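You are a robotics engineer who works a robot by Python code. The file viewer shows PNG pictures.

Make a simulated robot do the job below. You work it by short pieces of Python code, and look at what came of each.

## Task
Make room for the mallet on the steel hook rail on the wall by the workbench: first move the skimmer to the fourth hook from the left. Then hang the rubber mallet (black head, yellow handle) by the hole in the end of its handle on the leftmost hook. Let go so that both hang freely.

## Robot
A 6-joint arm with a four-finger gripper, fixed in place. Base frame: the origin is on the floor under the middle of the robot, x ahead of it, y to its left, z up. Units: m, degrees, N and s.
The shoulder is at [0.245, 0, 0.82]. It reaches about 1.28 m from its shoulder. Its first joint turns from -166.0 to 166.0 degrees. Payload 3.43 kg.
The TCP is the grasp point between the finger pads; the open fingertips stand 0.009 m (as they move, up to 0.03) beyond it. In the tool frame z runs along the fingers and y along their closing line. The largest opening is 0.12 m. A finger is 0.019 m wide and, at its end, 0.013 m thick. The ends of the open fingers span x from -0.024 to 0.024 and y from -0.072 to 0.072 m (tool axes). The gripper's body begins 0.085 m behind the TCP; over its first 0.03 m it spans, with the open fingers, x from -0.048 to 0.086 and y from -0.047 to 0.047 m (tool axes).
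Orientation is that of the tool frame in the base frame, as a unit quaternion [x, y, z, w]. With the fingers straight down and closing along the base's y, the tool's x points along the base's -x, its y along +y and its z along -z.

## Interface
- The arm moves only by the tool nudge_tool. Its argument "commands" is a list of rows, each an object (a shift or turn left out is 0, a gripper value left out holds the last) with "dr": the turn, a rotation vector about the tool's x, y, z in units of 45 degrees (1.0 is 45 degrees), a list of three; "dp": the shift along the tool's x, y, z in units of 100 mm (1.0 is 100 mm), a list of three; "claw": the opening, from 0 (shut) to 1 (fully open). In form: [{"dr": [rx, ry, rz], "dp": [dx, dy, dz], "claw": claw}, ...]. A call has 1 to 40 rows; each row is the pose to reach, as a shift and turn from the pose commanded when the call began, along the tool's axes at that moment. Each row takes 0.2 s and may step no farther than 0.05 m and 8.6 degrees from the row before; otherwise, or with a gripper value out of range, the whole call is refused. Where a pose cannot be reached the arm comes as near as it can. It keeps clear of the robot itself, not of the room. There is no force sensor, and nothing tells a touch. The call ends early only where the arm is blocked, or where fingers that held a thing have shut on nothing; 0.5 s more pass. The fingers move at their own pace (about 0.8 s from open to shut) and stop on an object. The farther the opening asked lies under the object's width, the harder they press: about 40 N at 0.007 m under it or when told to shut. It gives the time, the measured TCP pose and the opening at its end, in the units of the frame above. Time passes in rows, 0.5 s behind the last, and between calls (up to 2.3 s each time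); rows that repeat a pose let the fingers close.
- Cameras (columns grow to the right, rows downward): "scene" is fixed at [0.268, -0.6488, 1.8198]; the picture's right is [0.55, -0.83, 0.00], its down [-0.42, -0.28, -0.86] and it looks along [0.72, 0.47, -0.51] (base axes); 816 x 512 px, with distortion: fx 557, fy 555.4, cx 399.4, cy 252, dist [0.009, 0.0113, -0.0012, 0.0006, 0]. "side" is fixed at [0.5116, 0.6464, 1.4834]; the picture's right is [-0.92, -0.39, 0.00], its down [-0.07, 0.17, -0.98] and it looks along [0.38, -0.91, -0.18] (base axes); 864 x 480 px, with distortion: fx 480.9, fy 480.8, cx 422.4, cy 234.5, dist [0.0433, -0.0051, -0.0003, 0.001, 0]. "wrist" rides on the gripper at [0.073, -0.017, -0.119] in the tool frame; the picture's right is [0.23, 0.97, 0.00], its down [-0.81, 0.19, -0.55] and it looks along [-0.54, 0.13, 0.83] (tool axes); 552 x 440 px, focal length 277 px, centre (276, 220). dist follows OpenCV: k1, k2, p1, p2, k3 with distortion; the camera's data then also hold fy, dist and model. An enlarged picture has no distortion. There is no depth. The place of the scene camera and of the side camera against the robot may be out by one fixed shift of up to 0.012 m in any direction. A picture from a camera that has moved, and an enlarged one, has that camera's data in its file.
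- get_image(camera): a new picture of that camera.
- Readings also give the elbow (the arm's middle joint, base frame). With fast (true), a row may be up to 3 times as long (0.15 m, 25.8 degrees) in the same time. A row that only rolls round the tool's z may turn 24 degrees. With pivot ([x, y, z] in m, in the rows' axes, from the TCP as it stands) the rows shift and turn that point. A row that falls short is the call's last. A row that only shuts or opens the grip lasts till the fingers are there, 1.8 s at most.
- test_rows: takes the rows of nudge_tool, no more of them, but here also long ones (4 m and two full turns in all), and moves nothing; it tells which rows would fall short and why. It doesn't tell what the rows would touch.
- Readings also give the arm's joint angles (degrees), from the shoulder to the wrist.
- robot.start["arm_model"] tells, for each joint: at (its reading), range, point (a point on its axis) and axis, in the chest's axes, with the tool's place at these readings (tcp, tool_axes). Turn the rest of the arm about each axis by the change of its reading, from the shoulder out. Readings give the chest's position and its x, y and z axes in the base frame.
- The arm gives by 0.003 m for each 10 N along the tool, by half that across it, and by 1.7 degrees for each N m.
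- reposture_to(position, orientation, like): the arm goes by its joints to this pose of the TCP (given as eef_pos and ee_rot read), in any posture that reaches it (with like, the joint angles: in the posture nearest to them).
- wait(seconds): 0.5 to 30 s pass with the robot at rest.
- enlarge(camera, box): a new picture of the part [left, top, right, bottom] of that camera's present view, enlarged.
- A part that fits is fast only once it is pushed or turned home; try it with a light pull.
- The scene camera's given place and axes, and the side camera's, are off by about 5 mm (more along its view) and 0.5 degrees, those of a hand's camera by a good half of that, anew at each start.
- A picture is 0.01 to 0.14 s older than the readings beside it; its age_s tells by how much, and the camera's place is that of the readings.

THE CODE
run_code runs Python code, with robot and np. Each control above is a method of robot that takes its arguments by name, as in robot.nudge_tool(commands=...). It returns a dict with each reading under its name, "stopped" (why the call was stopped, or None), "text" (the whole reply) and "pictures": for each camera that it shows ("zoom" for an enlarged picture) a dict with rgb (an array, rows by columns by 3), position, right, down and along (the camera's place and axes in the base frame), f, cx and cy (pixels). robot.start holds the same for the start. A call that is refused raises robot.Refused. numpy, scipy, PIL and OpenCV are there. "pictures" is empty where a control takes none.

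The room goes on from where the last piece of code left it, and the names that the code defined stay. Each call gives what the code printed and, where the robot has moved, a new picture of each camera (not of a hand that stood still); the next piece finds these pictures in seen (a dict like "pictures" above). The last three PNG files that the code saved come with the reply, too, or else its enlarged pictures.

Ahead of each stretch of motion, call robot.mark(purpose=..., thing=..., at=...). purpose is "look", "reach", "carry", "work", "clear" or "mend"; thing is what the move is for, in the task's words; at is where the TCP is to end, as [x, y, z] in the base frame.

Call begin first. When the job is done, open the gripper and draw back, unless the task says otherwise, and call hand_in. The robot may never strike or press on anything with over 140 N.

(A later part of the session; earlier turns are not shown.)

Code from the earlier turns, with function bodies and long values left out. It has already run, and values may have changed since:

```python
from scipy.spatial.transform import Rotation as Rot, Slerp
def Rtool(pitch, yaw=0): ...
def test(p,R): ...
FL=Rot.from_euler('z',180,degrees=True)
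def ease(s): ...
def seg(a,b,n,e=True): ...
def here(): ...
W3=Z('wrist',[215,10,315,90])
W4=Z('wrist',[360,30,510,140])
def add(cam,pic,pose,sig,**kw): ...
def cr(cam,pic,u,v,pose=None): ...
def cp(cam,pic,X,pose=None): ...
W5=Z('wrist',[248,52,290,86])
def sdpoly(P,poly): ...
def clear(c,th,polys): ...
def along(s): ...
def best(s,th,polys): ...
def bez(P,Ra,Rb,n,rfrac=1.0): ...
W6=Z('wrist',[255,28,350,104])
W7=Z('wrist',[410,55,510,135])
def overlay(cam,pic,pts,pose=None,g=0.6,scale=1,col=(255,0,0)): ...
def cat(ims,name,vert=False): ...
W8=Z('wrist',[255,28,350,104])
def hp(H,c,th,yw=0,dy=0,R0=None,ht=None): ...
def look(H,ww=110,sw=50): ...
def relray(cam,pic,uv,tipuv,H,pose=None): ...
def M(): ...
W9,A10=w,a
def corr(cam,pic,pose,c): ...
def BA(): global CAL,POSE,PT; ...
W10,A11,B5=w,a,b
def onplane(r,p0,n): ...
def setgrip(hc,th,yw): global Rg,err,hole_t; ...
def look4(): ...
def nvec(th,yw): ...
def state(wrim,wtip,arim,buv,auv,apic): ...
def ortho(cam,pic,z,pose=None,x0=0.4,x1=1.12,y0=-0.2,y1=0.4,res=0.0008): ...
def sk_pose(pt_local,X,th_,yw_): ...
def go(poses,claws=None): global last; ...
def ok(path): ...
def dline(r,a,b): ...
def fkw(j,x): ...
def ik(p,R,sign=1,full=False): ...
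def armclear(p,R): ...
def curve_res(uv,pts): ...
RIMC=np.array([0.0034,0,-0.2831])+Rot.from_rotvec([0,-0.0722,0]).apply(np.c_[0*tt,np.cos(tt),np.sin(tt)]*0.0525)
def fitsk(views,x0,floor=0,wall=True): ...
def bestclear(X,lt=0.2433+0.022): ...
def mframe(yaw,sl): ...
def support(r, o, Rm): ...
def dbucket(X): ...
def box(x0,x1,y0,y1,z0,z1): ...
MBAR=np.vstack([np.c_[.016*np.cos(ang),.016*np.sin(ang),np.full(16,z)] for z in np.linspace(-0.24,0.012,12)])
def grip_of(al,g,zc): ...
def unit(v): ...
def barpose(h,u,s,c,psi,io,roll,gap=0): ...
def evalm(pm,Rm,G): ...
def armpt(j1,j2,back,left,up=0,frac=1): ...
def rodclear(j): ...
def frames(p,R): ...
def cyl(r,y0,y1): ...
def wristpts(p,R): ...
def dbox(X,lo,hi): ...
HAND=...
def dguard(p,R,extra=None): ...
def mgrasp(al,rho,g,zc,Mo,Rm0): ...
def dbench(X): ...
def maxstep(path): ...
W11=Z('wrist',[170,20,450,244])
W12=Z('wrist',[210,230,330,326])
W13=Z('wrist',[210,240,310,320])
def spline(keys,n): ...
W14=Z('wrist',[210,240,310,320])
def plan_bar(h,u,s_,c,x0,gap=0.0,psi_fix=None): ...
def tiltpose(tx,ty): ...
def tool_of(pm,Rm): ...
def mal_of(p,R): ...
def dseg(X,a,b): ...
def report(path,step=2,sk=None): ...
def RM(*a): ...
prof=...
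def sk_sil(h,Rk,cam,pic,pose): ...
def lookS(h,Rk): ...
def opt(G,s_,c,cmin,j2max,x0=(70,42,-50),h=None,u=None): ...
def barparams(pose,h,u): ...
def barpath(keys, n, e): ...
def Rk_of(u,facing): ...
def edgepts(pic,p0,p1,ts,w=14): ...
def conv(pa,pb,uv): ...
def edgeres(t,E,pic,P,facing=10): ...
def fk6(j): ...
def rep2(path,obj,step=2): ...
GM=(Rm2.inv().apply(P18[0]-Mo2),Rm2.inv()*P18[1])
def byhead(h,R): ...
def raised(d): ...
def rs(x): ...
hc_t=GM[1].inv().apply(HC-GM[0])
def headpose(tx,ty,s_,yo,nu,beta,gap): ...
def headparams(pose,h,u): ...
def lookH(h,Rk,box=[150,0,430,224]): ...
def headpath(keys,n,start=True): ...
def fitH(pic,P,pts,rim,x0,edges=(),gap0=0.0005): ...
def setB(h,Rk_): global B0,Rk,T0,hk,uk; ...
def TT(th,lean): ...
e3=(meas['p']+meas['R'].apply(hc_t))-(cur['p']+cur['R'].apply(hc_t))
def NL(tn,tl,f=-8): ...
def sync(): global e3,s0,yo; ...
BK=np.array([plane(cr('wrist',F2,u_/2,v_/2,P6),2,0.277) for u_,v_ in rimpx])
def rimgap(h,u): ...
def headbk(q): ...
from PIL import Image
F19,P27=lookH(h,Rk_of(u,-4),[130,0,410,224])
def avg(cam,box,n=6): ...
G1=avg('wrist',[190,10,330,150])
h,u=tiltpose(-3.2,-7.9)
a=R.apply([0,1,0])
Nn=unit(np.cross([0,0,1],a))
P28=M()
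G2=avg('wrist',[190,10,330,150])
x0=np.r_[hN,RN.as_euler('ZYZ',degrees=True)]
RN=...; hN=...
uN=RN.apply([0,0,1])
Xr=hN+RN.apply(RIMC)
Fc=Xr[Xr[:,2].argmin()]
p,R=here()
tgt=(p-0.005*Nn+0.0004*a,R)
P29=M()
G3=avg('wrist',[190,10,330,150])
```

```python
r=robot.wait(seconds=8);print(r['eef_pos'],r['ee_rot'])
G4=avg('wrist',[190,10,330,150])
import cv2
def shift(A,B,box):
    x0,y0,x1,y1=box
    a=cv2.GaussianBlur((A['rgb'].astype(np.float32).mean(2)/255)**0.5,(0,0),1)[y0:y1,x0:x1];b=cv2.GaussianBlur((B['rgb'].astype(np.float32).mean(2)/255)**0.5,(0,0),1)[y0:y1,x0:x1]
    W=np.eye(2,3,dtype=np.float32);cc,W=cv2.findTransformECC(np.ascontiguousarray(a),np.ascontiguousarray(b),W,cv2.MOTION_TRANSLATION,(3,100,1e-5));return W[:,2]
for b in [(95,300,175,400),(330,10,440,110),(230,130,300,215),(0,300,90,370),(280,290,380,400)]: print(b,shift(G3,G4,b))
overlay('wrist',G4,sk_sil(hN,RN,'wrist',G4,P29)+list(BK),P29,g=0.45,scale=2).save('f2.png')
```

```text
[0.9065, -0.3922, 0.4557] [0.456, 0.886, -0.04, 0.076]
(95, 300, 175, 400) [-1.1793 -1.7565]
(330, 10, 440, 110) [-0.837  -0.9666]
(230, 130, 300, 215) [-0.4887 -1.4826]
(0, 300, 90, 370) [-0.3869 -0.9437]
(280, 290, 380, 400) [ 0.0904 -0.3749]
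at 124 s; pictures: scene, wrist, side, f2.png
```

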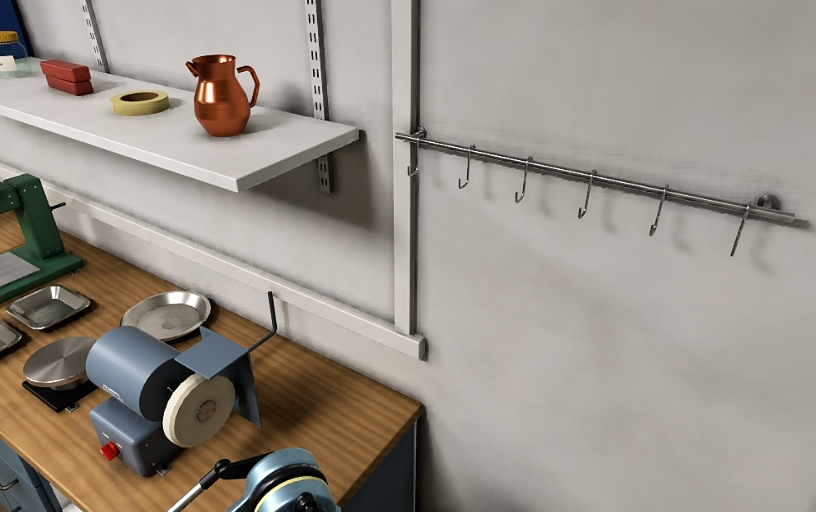

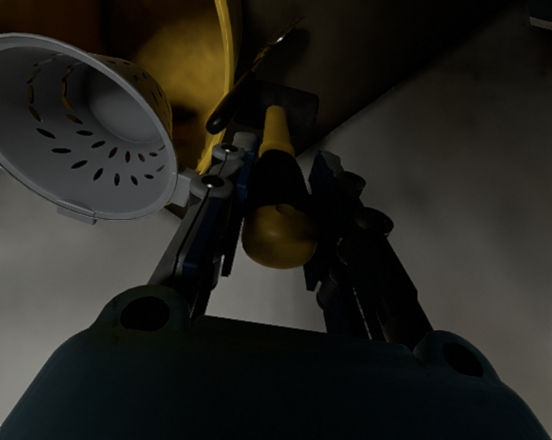

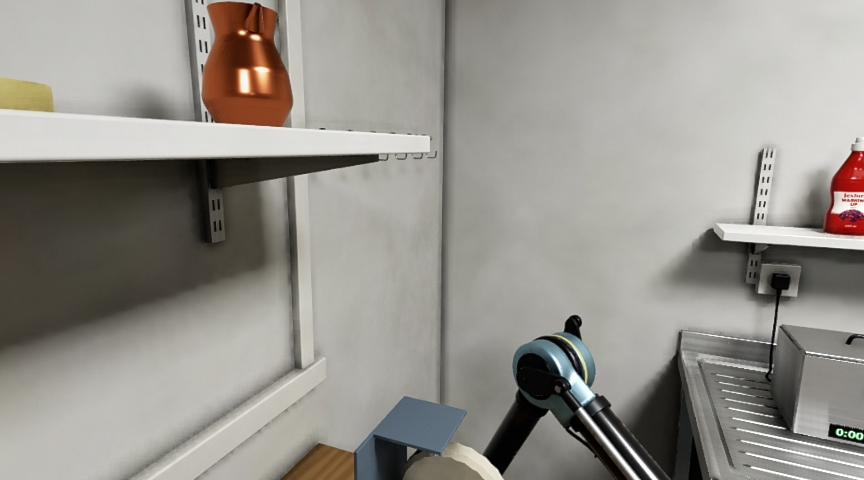

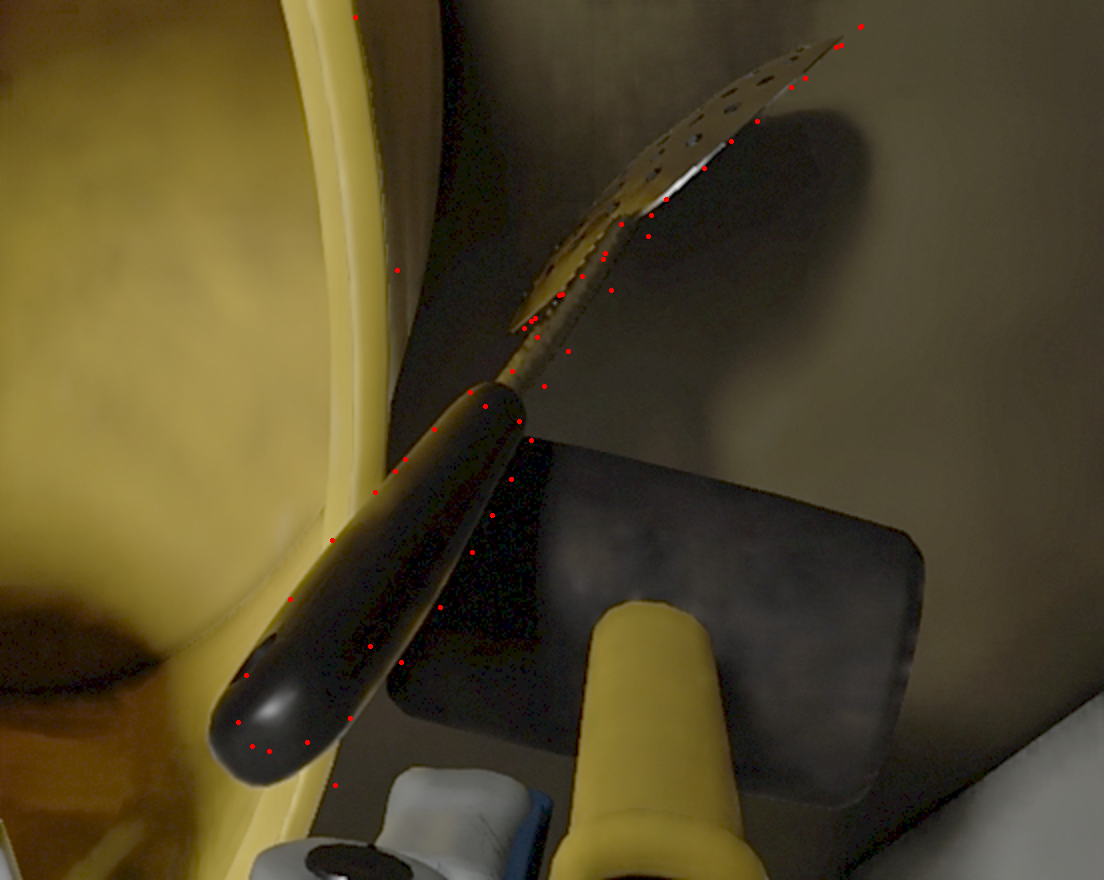

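```python
print(GM[0],GM[1].as_matrix(),hc_t);print(HAND.shape,HAND.min(0),HAND.max(0));print(robot.start['arm_model'])
```

```text
[-0.0014 -0.0002 -0.024 ] [[-1.     -0.0007 -0.0021]
 [-0.0007  1.      0.0054]
 [ 0.002   0.0054 -1.    ]] [-0.0071 -0.0007  0.255 ]
(183, 3) [-0.048 -0.047 -0.21 ] [0.105 0.047 0.03 ]
{'at': [13.31, 15.26, 0.0, 86.61, 0.15, 89.31, -13.31], 'range': [[-164.0, 164.0], [-52.0, 84.0], [0.0, 0.0], [28.0, 167.0], [-164.0, 164.0], [-115.0, 115.0], [-172.0, 172.0]], 'point': [[-0.0088, 0.0, -0.1566], [-0.011, 0.0, 0.0034], [0.0254, -0.0091, 0.1481], [0.1102, -0.0302, 0.4857], [0.539, -0.1317, 0.5175], [0.6363, -0.1548, 0.5188], [0.6379, -0.1548, 0.4539]], 'axis': [[0.0134, 0.0, -0.9999], [0.0, 0.0, 0.0], [0.0, 0.0, 0.0], [0.0, 0.0, 0.0], [0.9731, -0.2303, 0.013], [0.2302, 0.9731, 0.0057], [0.0257, -0.0003, -0.9997]], 'slides': [False, False, False, False, False, False, False], 'tcp': [0.6425, -0.1548, 0.2759], 'tool_axes': [[-0.9997, 0.0, -0.0257], [0.0, 1.0, -0.0003], [0.0257, -0.0003, -0.9997]]}
at 124 s; pictures: none, as the robot has not moved
```

```python
def mlay(yaw,xe,ov,sl=5.5):
    Rm=mframe(yaw,sl);d=Rm.apply([0,0,1]);hc=np.array([xe,-0.15,0])-d*(0.279-ov);hc[2]=0.85+0.0295
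    return hc+d*0.279,Rm
RZ=Rot.from_euler('z',180,degrees=True)
for yaw in (-100,-105,-110,-115):
  for xe in (0.88,0.91,0.94):
    for ov in (0.09,):
        Mo,Rm=mlay(yaw,xe,ov)
        q0=tool_of(Mo,Rm);q1=tool_of(Mo,Rm*RZ);g=mgrasp(42,0,0.197,0.018,Mo,Rm);g2=(g[0],g[1]*FL)
        X=np.vstack([g[0]+g[1].apply(HAND),wristpts(*g)])
        print(yaw,xe,ov,'lay',ik(*q0),ik(*q1)[3:6],'pick',ik(*g),ik(*g2)[5],'guard',dguard(*g),'xmax',X[:,0].max().round(3),'arm',np.round(armclear(*q0)[1:],3))
```

```text
-100 0.88 0.09 lay [ 38.5  43.5 139.9  96.5 118.1  92.3  62.8] [ 96.3 118.6 -87.8] pick [ -9.2  20.8 115.7 -35.  100.7 106.1  63.7] -73.9 guard 0.0 xmax 0.967 arm [0.173 0.206]
-100 0.91 0.09 lay [ 37.1  45.2 137.7  96.4 116.7  92.1  65.1] [ 96.2 117.2 -88. ] pick [ -8.8  23.9 114.2 -35.  100.4 105.8  66.4] -74.2 guard 0.0 xmax 0.997 arm [0.166 0.205]
-100 0.94 0.09 lay [ 35.8  47.1 135.4  96.4 115.4  92.   67.5] [ 96.1 115.9 -88.1] pick [ -8.5  27.  112.5 -35.1 100.2 105.5  69.1] -74.5 guard 0.0 xmax 1.027 arm [0.159 0.204]
-105 0.88 0.09 lay [ 39.5  41.7 142.1  96.4 114.1  91.9  60.3] [ 96.1 114.6 -88.2] pick [ -8.5  23.  114.6 -34.2 103.1 109.7  65.6] -70.3 guard 0.0 xmax 0.989 arm [0.179 0.202]
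-105 0.91 0.09 lay [ 38.   43.4 139.9  96.3 112.6  91.7  62.7] [ 96.1 113.1 -88.4] pick [ -8.2  26.1 113.  -34.2 102.9 109.4  68.3] -70.6 guard 0.0 xmax 1.019 arm [0.173 0.202]
-105 0.94 0.09 lay [ 36.6  45.2 137.7  96.2 111.2  91.5  65.1] [ 96.  111.7 -88.6] pick [ -7.8  29.3 111.2 -34.3 102.7 109.1  71.1] -70.9 guard 0.0 xmax 1.048 arm [0.166 0.202]
-110 0.88 0.09 lay [ 40.3  40.  144.2  96.3 110.   91.4  57.9] [ 96.  110.5 -88.7] pick [ -7.7  25.1 113.5 -33.2 105.4 113.3  67.5] -66.7 guard 0.0 xmax 1.01 arm [0.185 0.197]
-110 0.91 0.09 lay [ 38.7  41.6 142.2  96.2 108.4  91.2  60.2] [ 96.  108.9 -88.9] pick [ -7.4  28.3 111.7 -33.3 105.3 113.1  70.2] -66.9 guard 0.0 xmax 1.04 arm [0.179 0.197]
-110 0.94 0.09 lay [ 37.3  43.3 140.1  96.1 106.9  91.1  62.5] [ 95.9 107.5 -89. ] pick [ -7.1  31.5 109.7 -33.4 105.1 112.8  73. ] -67.2 guard 0.0 xmax 1.07 arm [0.172 0.197]
-115 0.88 0.09 lay [ 41.   38.3 146.5  96.2 105.7  91.   55.3] [ 95.9 106.2 -89.1] pick [ -6.8  27.2 112.3 -32.1 107.6 116.9  69.3] -63.1 guard 0.0 xmax 1.031 arm [0.19  0.189]
-115 0.91 0.09 lay [ 39.4  39.8 144.5  96.1 104.   90.8  57.6] [ 95.9 104.6 -89.3] pick [ -6.5  30.4 110.4 -32.2 107.5 116.7  72.1] -63.3 guard 0.0 xmax 1.061 arm [0.184 0.189]
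-115 0.94 0.09 lay [ 37.8  41.4 142.4  96.1 102.5  90.6  59.9] [ 95.9 103.  -89.4] pick [ -6.3  33.7 108.3 -32.3 107.4 116.5  74.9] -63.5 guard 0.0 xmax 1.09 arm [0.178 0.19 ]
at 124 s; pictures: none, as the robot has not moved
```

```python
for yaw in (-120,-124,-128,-132):
  for xe in (0.88,0.90):
    for ov in (0.11,0.12):
        Mo,Rm=mlay(yaw,xe,ov,6.5)
        q0=tool_of(Mo,Rm);g=mgrasp(40,0,0.197,0.021,Mo,Rm);g2=(g[0],g[1]*FL)
        X=np.vstack([g[0]+g[1].apply(HAND),wristpts(*g)])
        print(yaw,xe,ov,'lay',ik(*q0),'pick',ik(*g),ik(*g2)[5],'guard',dguard(*g),'xmax',X[:,0].max().round(3))
for gx in (0.83,0.79,0.755,0.73):
    q=(np.array([gx,-0.087,0.8585])-Rtool(-45).apply([0,0,0.035]),Rtool(-45,0)*FL)
    print(gx,ik(*q),dguard(*q));print(test(*q))
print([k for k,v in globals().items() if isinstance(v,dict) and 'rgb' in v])
print(np.unique(np.round(np.c_[MBAR[:,2],np.hypot(MBAR[:,0],MBAR[:,1])],3),axis=0)[:40])
```

```text
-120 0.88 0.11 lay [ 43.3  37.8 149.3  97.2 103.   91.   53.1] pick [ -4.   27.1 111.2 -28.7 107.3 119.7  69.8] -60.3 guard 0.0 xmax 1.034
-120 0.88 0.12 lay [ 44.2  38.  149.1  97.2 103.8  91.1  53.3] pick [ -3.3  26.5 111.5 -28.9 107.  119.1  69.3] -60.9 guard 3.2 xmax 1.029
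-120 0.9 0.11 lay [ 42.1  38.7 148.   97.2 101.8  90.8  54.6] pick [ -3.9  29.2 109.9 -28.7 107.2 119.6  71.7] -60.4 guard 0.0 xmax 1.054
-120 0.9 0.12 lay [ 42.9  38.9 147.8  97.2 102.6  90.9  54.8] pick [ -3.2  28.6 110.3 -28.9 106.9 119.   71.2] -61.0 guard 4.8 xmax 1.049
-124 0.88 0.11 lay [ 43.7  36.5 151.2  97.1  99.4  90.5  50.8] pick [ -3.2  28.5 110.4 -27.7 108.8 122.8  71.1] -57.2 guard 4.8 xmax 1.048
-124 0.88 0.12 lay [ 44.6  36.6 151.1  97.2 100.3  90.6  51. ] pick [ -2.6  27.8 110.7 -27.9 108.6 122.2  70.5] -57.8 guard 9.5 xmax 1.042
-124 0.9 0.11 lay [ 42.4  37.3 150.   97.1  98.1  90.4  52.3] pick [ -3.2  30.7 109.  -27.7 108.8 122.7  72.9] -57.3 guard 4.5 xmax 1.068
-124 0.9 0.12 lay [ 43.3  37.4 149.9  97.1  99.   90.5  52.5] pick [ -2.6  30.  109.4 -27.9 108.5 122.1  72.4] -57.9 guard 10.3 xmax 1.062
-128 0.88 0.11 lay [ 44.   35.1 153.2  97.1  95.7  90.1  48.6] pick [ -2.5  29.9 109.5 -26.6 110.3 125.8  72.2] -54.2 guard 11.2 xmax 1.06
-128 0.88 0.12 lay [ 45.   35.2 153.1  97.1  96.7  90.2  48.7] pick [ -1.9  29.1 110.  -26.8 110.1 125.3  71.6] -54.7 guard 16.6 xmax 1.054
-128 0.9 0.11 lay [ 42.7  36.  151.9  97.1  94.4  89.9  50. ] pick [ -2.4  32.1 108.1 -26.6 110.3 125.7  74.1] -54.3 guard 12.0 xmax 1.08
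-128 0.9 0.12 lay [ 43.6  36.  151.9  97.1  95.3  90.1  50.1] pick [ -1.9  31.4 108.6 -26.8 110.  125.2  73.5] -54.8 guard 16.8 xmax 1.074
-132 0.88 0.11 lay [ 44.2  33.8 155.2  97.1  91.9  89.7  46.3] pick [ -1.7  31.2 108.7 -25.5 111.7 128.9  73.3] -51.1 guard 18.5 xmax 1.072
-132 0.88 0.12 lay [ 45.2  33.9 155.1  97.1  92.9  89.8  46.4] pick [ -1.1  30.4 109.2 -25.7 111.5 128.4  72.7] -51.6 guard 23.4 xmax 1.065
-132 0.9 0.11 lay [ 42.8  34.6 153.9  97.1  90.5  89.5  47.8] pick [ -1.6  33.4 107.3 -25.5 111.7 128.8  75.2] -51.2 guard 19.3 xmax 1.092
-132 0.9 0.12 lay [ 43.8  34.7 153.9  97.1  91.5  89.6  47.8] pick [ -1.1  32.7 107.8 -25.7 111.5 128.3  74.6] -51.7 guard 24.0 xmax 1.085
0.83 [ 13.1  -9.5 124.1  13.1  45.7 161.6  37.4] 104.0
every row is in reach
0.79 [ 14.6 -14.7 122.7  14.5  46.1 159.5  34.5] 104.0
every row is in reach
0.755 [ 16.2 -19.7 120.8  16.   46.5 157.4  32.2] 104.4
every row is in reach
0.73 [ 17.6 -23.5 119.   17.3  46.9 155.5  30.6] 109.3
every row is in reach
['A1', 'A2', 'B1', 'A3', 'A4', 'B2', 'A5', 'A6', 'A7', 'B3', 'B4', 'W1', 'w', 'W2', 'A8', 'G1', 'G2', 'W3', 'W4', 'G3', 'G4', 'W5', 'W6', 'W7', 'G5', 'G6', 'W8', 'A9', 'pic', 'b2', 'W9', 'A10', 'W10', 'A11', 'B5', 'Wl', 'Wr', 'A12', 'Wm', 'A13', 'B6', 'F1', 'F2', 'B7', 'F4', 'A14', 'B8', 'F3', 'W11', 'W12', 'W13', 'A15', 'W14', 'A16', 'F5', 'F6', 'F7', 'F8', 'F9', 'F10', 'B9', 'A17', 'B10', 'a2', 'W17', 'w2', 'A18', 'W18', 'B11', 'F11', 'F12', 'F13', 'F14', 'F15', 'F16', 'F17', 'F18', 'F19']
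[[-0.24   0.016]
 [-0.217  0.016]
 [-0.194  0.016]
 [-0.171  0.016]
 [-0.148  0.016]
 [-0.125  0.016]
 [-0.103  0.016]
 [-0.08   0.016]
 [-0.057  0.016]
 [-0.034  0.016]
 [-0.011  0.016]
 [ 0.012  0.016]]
at 124 s; pictures: scene, wrist, side
```

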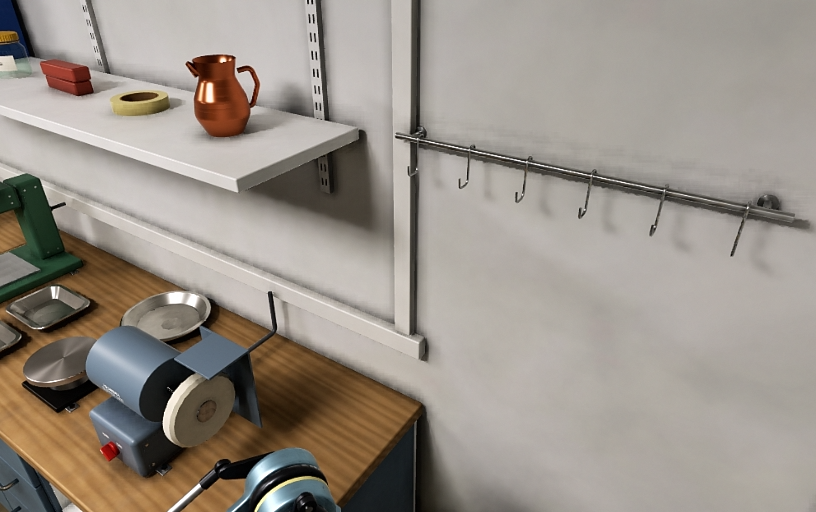

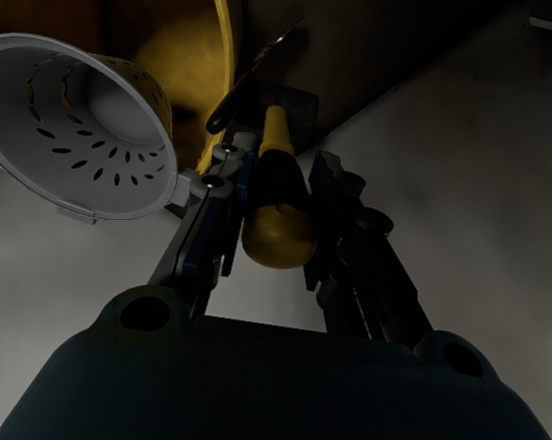

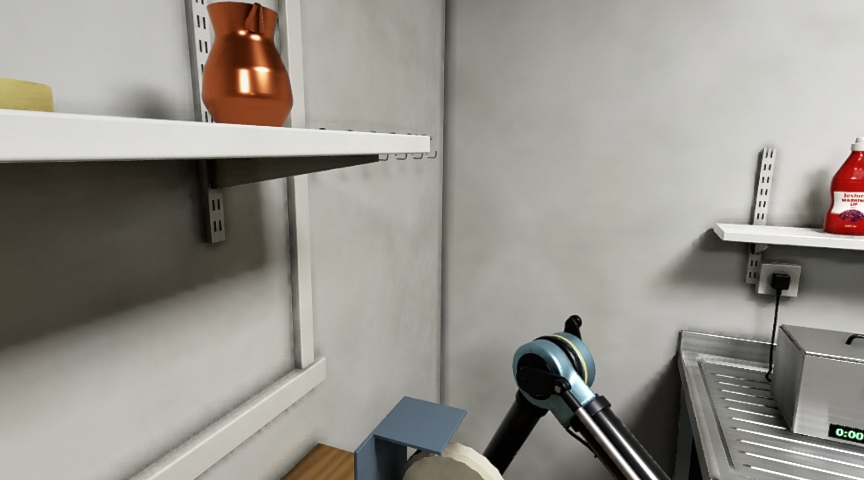

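```python
for yaw,xe in ((-128,0.88),(-130,0.88),(-130,0.89),(-132,0.88)):
    Mo,Rm=mlay(yaw,xe,0.115,6.5)
    for al in (37,40,44):
        g=mgrasp(al,0,0.197,0.021,Mo,Rm);g2=(g[0],g[1]*FL)
        X=np.vstack([g2[0]+g2[1].apply(HAND),wristpts(*g2)]);k=X[:,0].argmax()
        print(yaw,xe,al,ik(*g2),dguard(*g2),X[k], 'head',Mo+Rm.apply([0,0,-0.279]))
for fl in (0,1):
  for yw in (0,-8):
    print('FL',fl,'yaw',yw)
    for th in (90,85,70,55,45,30,15,0):
        g=mgrasp(40,0,0.197,0.021,PT['H1']+[0,0,0.016 if th>84 else -0.015],mframe(yw,th-90))
        if fl: g=(g[0],g[1]*FL)
        print('  ',th,ik(*g))
```

```text
-128 0.88 37 [ -1.5  28.4 109.4 -24.4 108.1 -54.3  71.5] 20.4 [ 1.0492 -0.0247  1.1181] head [ 0.9803 -0.0216  0.8795]
-128 0.88 40 [ -2.2  29.5 109.8 -26.7 110.2 -54.5  71.9] 13.9 [ 1.0569 -0.0142  1.1126] head [ 0.9803 -0.0216  0.8795]
-128 0.88 44 [ -3.   31.  110.3 -29.9 112.9 -54.9  72.4] 5.6 [ 1.0668 -0.0005  1.1043] head [ 0.9803 -0.0216  0.8795]
-130 0.88 37 [ -1.1  29.  109.  -23.8 108.8 -52.7  72.1] 23.6 [ 1.0547 -0.0299  1.1176] head [ 0.9847 -0.0252  0.8795]
-130 0.88 40 [ -1.8  30.2 109.4 -26.2 110.9 -52.9  72.5] 17.3 [ 1.0628 -0.0196  1.1122] head [ 0.9847 -0.0252  0.8795]
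-130 0.88 44 [ -2.6  31.7 109.9 -29.3 113.7 -53.5  73. ] 9.6 [ 1.073  -0.0063  1.1039] head [ 0.9847 -0.0252  0.8795]
-130 0.89 37 [ -1.1  30.1 108.4 -23.8 108.8 -52.7  73. ] 23.5 [ 1.0647 -0.0299  1.1176] head [ 0.9947 -0.0252  0.8795]
-130 0.89 40 [ -1.8  31.3 108.7 -26.2 110.9 -52.9  73.4] 17.5 [ 1.0728 -0.0196  1.1122] head [ 0.9947 -0.0252  0.8795]
-130 0.89 44 [ -2.6  32.8 109.1 -29.3 113.7 -53.5  74. ] 9.9 [ 1.083  -0.0063  1.1039] head [ 0.9947 -0.0252  0.8795]
-132 0.88 37 [ -0.8  29.6 108.7 -23.3 109.5 -51.1  72.6] 27.0 [ 1.0602 -0.0352  1.1172] head [ 0.989  -0.0289  0.8795]
-132 0.88 40 [ -1.4  30.8 108.9 -25.6 111.6 -51.4  73. ] 21.1 [ 1.0685 -0.0253  1.1117] head [ 0.989  -0.0289  0.8795]
-132 0.88 44 [ -2.2  32.4 109.4 -28.7 114.4 -51.9  73.6] 13.7 [ 1.0791 -0.0124  1.1034] head [ 0.989  -0.0289  0.8795]
FL 0 yaw 0
   90 [ 20.9  14.8  25.9  17.1  52.4 -26.8  93.5]
   85 [ 21.7   4.   37.8  20.8  48.3 -29.7  89.9]
   70 [ 23.3 -12.   59.8  35.3  36.8 -41.5  76.2]
   55 [ 23.4 -17.1  73.7  57.4  27.2 -60.4  66.1]
   45 [ 22.5 -17.2  83.1  79.1  22.9 -79.9  60.3]
   30 [  20.2  -12.1   97.5  118.8   22.8 -116.8   54.3]
   15 [  17.5   -1.8  110.3  148.1   30.8 -144.1   52.7]
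   0 [  14.9   11.   118.1  163.4   42.9 -157.9   56. ]
FL 0 yaw -8
   90 [14.  12.1 27.4  5.3 49.5 -7.9 93.1]
   85 [14.3  2.4 37.9  6.5 44.6 -8.9 89.5]
   70 [ 14.7 -13.5  59.3  11.9  30.  -13.5  75.7]
   55 [ 14.7 -18.8  73.1  24.8  15.7 -25.5  65.5]
   45 [ 14.4 -18.9  82.5  56.5   7.7 -56.6  59.7]
   30 [  13.7  -13.5   97.2  152.4   12.2 -151.8   53.6]
   15 [  12.9   -2.7  110.3  170.1   26.2 -168.9   52.1]
   0 [  12.1   10.5  118.2  175.3   40.9 -173.7   55.6]
FL 1 yaw 0
   90 [ 20.9  14.8  25.9  17.1  52.4 153.2  93.5]
   85 [ 21.7   4.   37.8  20.8  48.3 150.3  89.9]
   70 [ 23.3 -12.   59.8  35.3  36.8 138.5  76.2]
   55 [ 23.4 -17.1  73.7  57.4  27.2 119.6  66.1]
   45 [ 22.5 -17.2  83.1  79.1  22.9 100.1  60.3]
   30 [ 20.2 -12.1  97.5 118.8  22.8  63.2  54.3]
   15 [ 17.5  -1.8 110.3 148.1  30.8  35.9  52.7]
   0 [ 14.9  11.  118.1 163.4  42.9  22.1  56. ]
FL 1 yaw -8
   90 [ 14.   12.1  27.4   5.3  49.5 172.1  93.1]
   85 [ 14.3   2.4  37.9   6.5  44.6 171.1  89.5]
   70 [ 14.7 -13.5  59.3  11.9  30.  166.5  75.7]
   55 [ 14.7 -18.8  73.1  24.8  15.7 154.5  65.5]
   45 [ 14.4 -18.9  82.5  56.5   7.7 123.4  59.7]
   30 [ 13.7 -13.5  97.2 152.4  12.2  28.2  53.6]
   15 [ 12.9  -2.7 110.3 170.1  26.2  11.1  52.1]
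   0 [ 12.1  10.5 118.2 175.3  40.9   6.3  55.6]
at 124 s; pictures: none, as the robot has not moved
```

```python
YL=-129;MoL,RmL=mlay(YL,0.877,0.113,6.7);dL=np.array([np.cos(np.radians(YL)),np.sin(np.radians(YL)),0]);hcL=MoL+RmL.apply([0,0,-0.279])
print(MoL,hcL, 'head in mallet frame',GM[0]+GM[1].apply(hc_t))
def laypose(sl,dz=0):
    Rm=mframe(YL,sl);R=Rm*GM[1]
    return byhead(hcL-dL*0.0295*np.radians(6.7-sl)+[0,0,dz],R)
print(laypose(6.7)[0],tool_of(MoL,RmL)[0])
p,R=here();h0=p+R.apply(hc_t);print(h0)
keys=[here(),byhead(h0+0.014*a-0.010*Nn,R),byhead(h0+0.04*a-0.02*Nn+[0,0,0.03],R),byhead((0.985,-0.425,0.42),Rtool(-84,-60)),byhead((0.98,-0.34,0.80),Rtool(-93,-100)),byhead((0.985,-0.20,0.95),Rtool(-103,-120)),(laypose(-66,0.05)[0]+[0,-0.025,0],laypose(-66)[1]),laypose(-64,0.008)]
path=spline(keys,40);report(path,2);print(maxstep(path))
arc=[laypose(-64+70.7*(0.5*i/22+0.5*ease(i/22)),0.008*max(0,1-i/3)) for i in range(1,23)];report(arc,3);print(maxstep(path+arc))
```

```text
[ 0.8064 -0.2372  0.8469] [ 0.9808 -0.0219  0.8795] head in mallet frame [ 0.0052  0.0005 -0.279 ]
[ 0.8203 -0.2189  0.8563] [ 0.8211 -0.2187  0.8511]
[ 0.9343 -0.4331  0.2045]
[ 0.9247 -0.3909  0.4548] [ 28.9  57.2 150.3  -3.9  80.3  25.5  64.8] arm 114 111 rod 133 bench 75 wall 86 bucket 15 sk 21 90 guard 298
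[ 0.9454 -0.3847  0.4759] [ 27.8  56.  147.1  -4.1  80.4  26.6  65.9] arm 118 109 rod 138 bench 70 wall 65 bucket 36 sk 36 118 guard 288
[ 0.9544 -0.3847  0.5083] [ 27.5  53.4 143.8  -4.1  80.6  27.1  66.4] arm 127 114 rod 149 bench 76 wall 57 bucket 43 sk 45 148 guard 282
[ 0.9606 -0.3881  0.5529] [ 27.6  50.1 139.1  -3.9  81.4  28.1  67.1] arm 139 128 rod 163 bench 90 wall 54 bucket 46 sk 51 189 guard 280
[ 0.9652 -0.3927  0.6081] [ 27.9  46.3 133.2  -3.4  82.7  29.7  68.3] arm 153 151 rod 177 bench 109 wall 53 bucket 62 sk 56 241 guard 282
[ 0.9685 -0.3954  0.6682] [ 28.1  42.6 126.6  -2.9  84.1  31.9  69.9] arm 165 181 rod 191 bench 126 wall 55 bucket 108 sk 74 299 guard 282
[ 0.9714 -0.394   0.7315] [ 28.1  39.2 119.8  -2.3  85.4  35.6  71.8] arm 175 217 rod 202 bench 138 wall 56 bucket 167 sk 120 362 guard 280
[ 0.9742 -0.389   0.8013] [ 27.9  36.1 112.   -1.7  86.6  42.1  74.1] arm 184 264 rod 212 bench 142 wall 59 bucket 235 sk 182 433 guard 275
[ 0.9765 -0.3807  0.8743] [ 27.6  33.7 103.6  -0.9  87.9  50.3  77. ] arm 190 320 rod 219 bench 176 wall 62 bucket 307 sk 253 505 guard 272
[ 0.9783 -0.3696  0.9465] [27.3 32.2 95.   0.3 88.9 59.4 80.2] arm 193 369 rod 224 bench 196 wall 66 bucket 380 sk 326 576 guard 277
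[ 0.9794 -0.3563  1.0139] [26.9 31.8 86.5  1.9 89.8 68.1 83.5] arm 194 386 rod 225 bench 173 wall 66 bucket 450 sk 397 644 guard 285
[ 0.9792 -0.3404  1.0743] [26.5 32.1 78.5  4.  90.3 75.7 86.4] arm 193 385 rod 225 bench 142 wall 62 bucket 514 sk 463 705 guard 294
[ 0.9737 -0.3113  1.1389] [25.8 31.8 70.1  7.1 90.1 83.9 88.8] arm 193 386 rod 226 bench 100 wall 60 bucket 586 sk 538 771 guard 303
[ 0.9656 -0.273   1.1877] [24.6 30.3 64.6 10.7 89.  91.6 89.8] arm 197 393 rod 232 bench 80 wall 58 bucket 649 sk 603 825 guard 300
[ 0.9587 -0.2322  1.1997] [23.  26.  65.8 14.1 87.4 97.6 88.4] arm 206 412 rod 245 bench 73 wall 54 bucket 680 sk 635 843 guard 260
[ 0.9527 -0.1781  1.193 ] [ 20.3  20.3  70.2  17.6  84.7 103.7  85.2] arm 217 438 rod 262 bench 68 wall 46 bucket 700 sk 659 849 guard 221
[ 0.9473 -0.1269  1.1809] [ 17.4  15.5  74.3  20.4  81.7 108.8  81.9] arm 225 458 rod 278 bench 61 wall 39 bucket 719 sk 682 853 guard 191
[ 0.9427 -0.0954  1.1668] [ 15.5  12.5  77.6  22.3  79.8 111.3  79.3] arm 229 469 rod 288 bench 51 wall 36 bucket 727 sk 694 851 guard 173
[ 0.9392 -0.0818  1.1455] [ 14.9  10.9  81.1  23.4  78.9 111.8  76.9] arm 231 470 rod 293 bench 32 wall 36 bucket 719 sk 689 836 guard 167
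[ 0.9365 -0.0755  1.1196] [ 14.6   9.9  84.9  24.2  78.6 111.8  74.6] arm 233 466 rod 296 bench 8 wall 37 bucket 703 sk 675 815 guard 160
(np.float64(0.036934440864411805), np.float64(4.4649924327595265))
[ 0.9313 -0.0819  1.1135] [ 15.9   9.1  86.4  26.2  78.5 110.3  73.5] arm 234 465 rod 296 bench 5 wall 37 bucket 700 sk 672 807 guard 160
[ 0.9102 -0.1079  1.0909] [ 21.3   6.6  92.   34.6  78.9 104.1  69.2] arm 237 440 rod 294 bench 0 wall 40 bucket 694 sk 666 775 guard 164
[ 0.8847 -0.1394  1.0623] [28.1  5.3 99.6 45.7 81.5 97.1 64. ] arm 238 390 rod 286 bench 0 wall 43 bucket 691 sk 663 737 guard 164
[ 0.8601 -0.1698  1.0227] [ 35.    6.7 110.   57.9  86.   91.6  58.4] arm 238 327 rod 272 bench 0 wall 47 bucket 687 sk 659 692 guard 162
[ 0.8404 -0.1941  0.9757] [ 40.3  11.6 122.5  69.9  90.7  89.   53.5] arm 234 263 rod 254 bench 0 wall 51 bucket 680 sk 656 641 guard 160
[ 0.8277 -0.2097  0.9276] [ 43.4  19.3 135.3  81.2  94.   88.7  50. ] arm 226 212 rod 235 bench 0 wall 55 bucket 609 sk 608 573 guard 158
[ 0.8218 -0.217   0.8857] [ 44.6  27.7 146.2  90.7  95.3  89.4  48.3] arm 214 182 rod 217 bench 0 wall 58 bucket 544 sk 561 515 guard 157
[ 0.8203 -0.2189  0.8563] [ 44.6  34.3 153.5  97.3  95.3  90.1  47.8] arm 202 168 rod 203 bench 0 wall 60 bucket 483 sk 530 465 guard 157
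(np.float64(0.036934440864411805), np.float64(4.4649924327595265))
at 124 s; pictures: none, as the robot has not moved
```

```python
if ok(path):
    robot.mark(purpose='mend',thing='rubber mallet',at=list(map(float,path[-1][0])))
    go(path)
    S1=avg('scene',[220,280,460,470],3);P30=M()
    hc=P30[0]+P30[1].apply(hc_t);print(hc)
    th_=np.linspace(0,2*np.pi,24,endpoint=False)
    def headring(P): return [P[0]+P[1].apply(hc_t+np.array([0.029*np.cos(t),s*0.048,0.029*np.sin(t)])) for t in th_ for s in (-1,1)]
    overlay('scene',S1,headring(P30),None,g=0.7,scale=1.5).save('f2.png')
```

```text
every row is in reach
stopped None pos [ 0.937  -0.0767  1.1224] err mm [ 0.5247 -1.24    2.7797] rot err [-0.2684 -0.0955 -0.2117] w 0.0324 [14.7, 9.9, 0.0, 84.6, 23.9, 78.4, 111.8]
[1.0049 0.0038 0.89  ]
at 132 s; pictures: scene, wrist, side, f2.png
```

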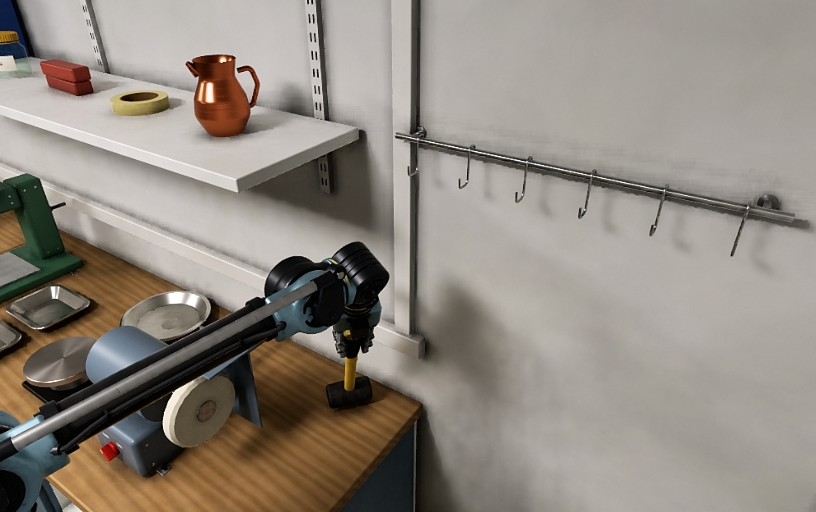

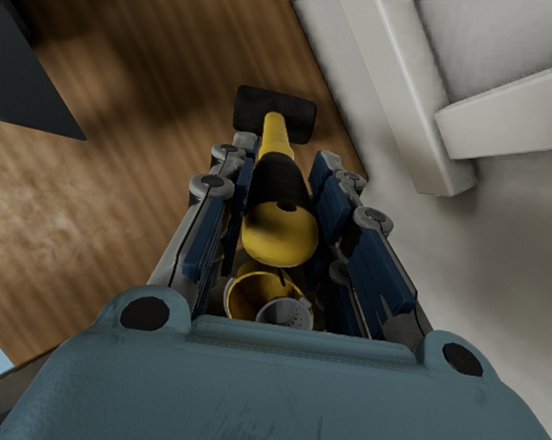

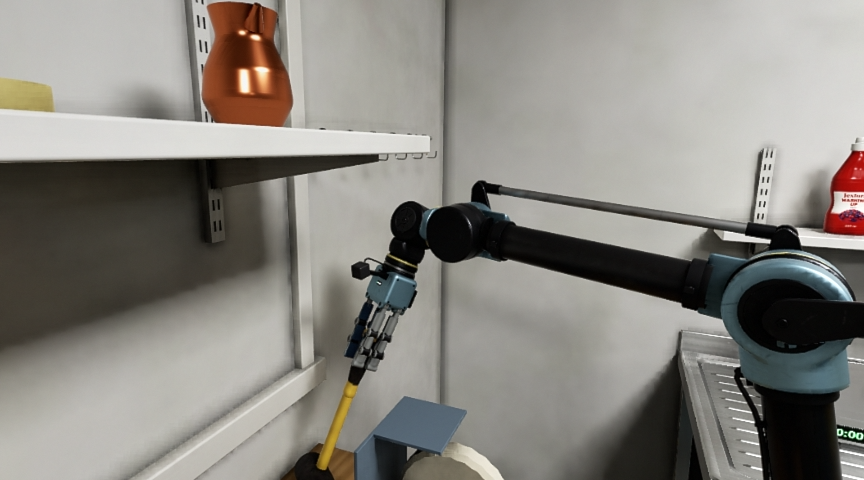

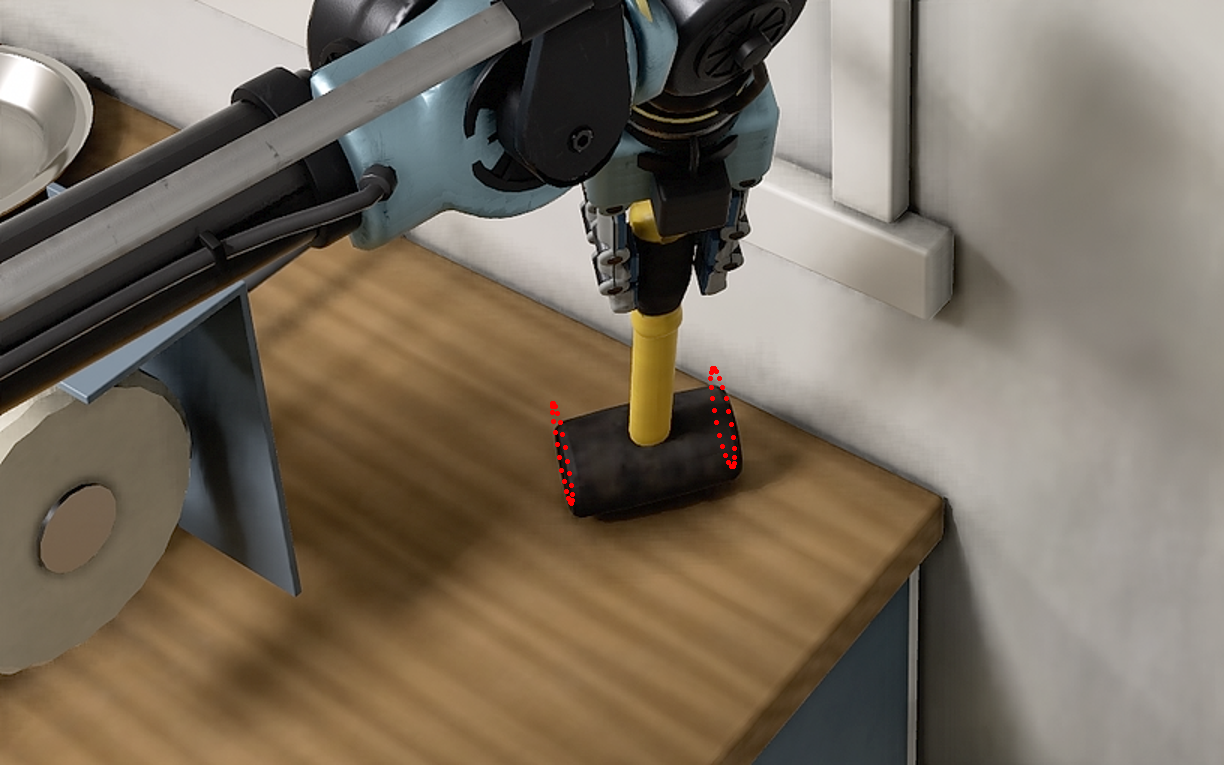

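```python
arc=[laypose(-64+71.7*(0.5*i/20+0.5*ease(i/20)),0.008*max(0,1-i/5)) for i in range(1,21)];print(maxstep(arc),arc[-1][0])
if ok(arc):
    robot.mark(purpose='mend',thing='rubber mallet',at=list(map(float,arc[-1][0])))
    go(arc)
    S1=avg('scene',[220,340,490,512],2);P31=M()
    overlay('scene',S1,headring(P31),None,g=0.7,scale=1.5).save('f2.png')
    W=avg('wrist',[150,40,400,240],2);overlay('wrist',W,headring(P31)+[np.array([x,-0.15,0.85]) for x in np.arange(0.8,1,0.01)],P31,g=0.7,scale=2).save('f1.png')
```

```text
(np.float64(0.02121604100122557), np.float64(4.472287500000011)) [ 0.8203 -0.219   0.8518]
every row is in reach
stopped None pos [ 0.8199 -0.2214  0.8553] err mm [-0.3763 -2.4462  3.4699] rot err [ 0.9833 -0.9554 -0.2174] w 0.0324 [44.7, 35.5, 0.0, 154.8, 99.6, 95.1, 90.1]
at 137 s; pictures: scene, wrist, side, f2.png, f1.png
```

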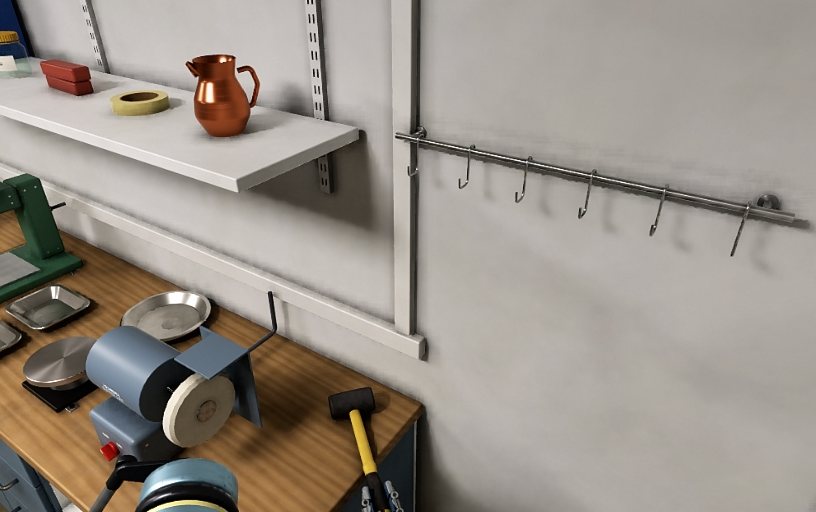

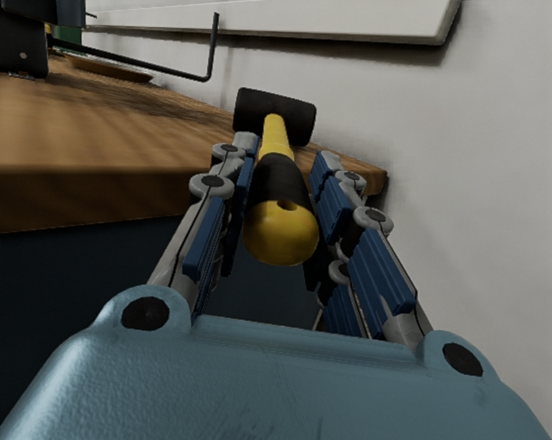

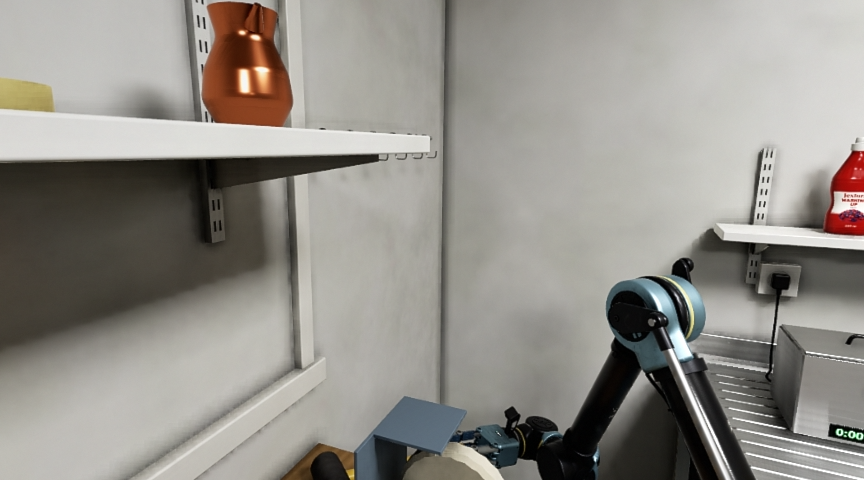

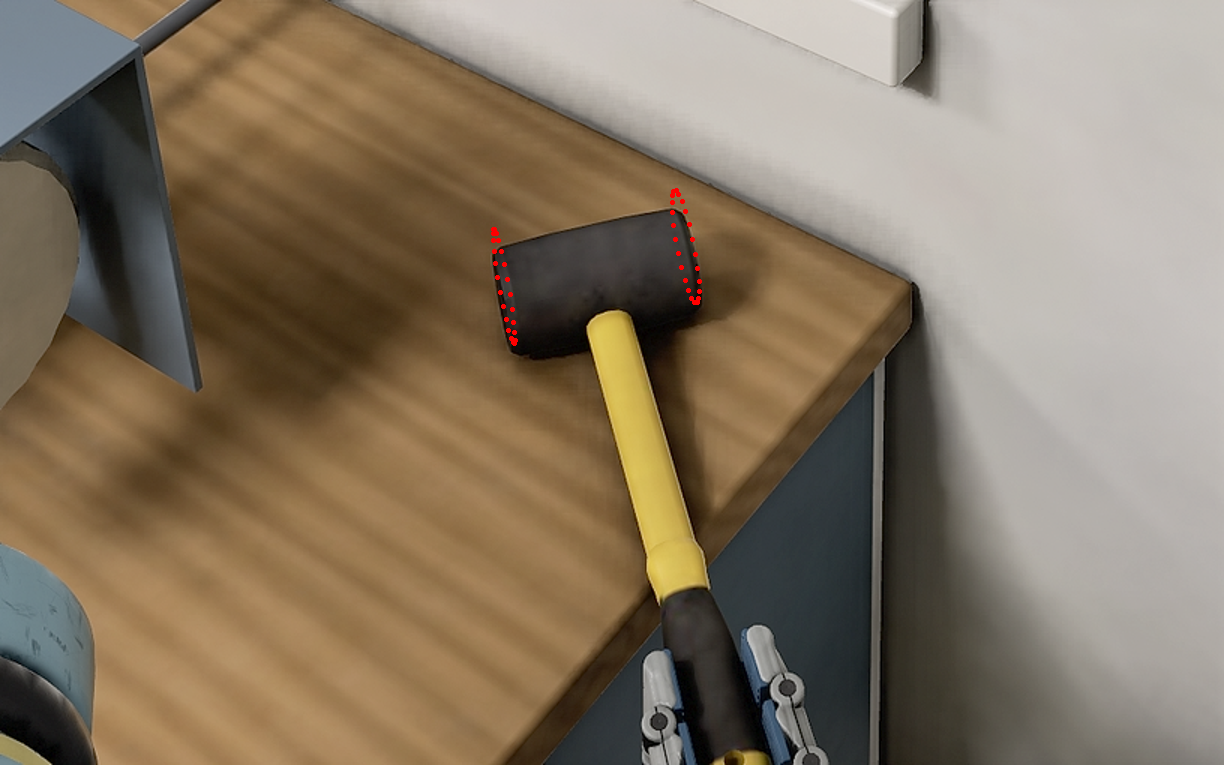

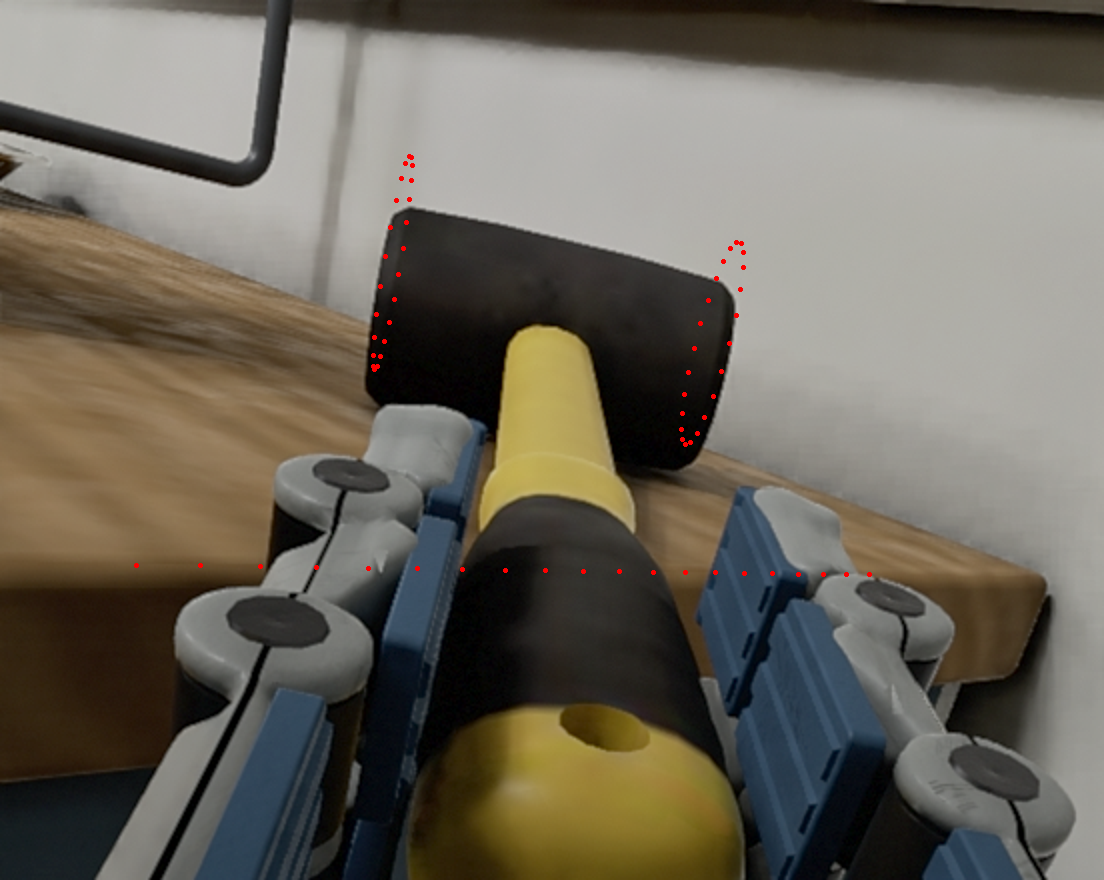

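```python
ims=[overlay('wrist',x,[],None,g=0.7) for x in (W3,W4,W5,W6,W7,W8)]
im=Image.new('RGB',(552*3,880))
for i,x in enumerate(ims): im.paste(x,(552*(i%3),440*(i//3)))
im.save('f1.png')
ims=[overlay('wrist',x,[],None,g=0.7) for x in (W9,W10,W11,W12,W13,W14)]
im=Image.new('RGB',(552*3,880))
for i,x in enumerate(ims): im.paste(x,(552*(i%3),440*(i//3)))
im.save('f2.png')
```

```text
at 137 s; pictures: f1.png, f2.png
```

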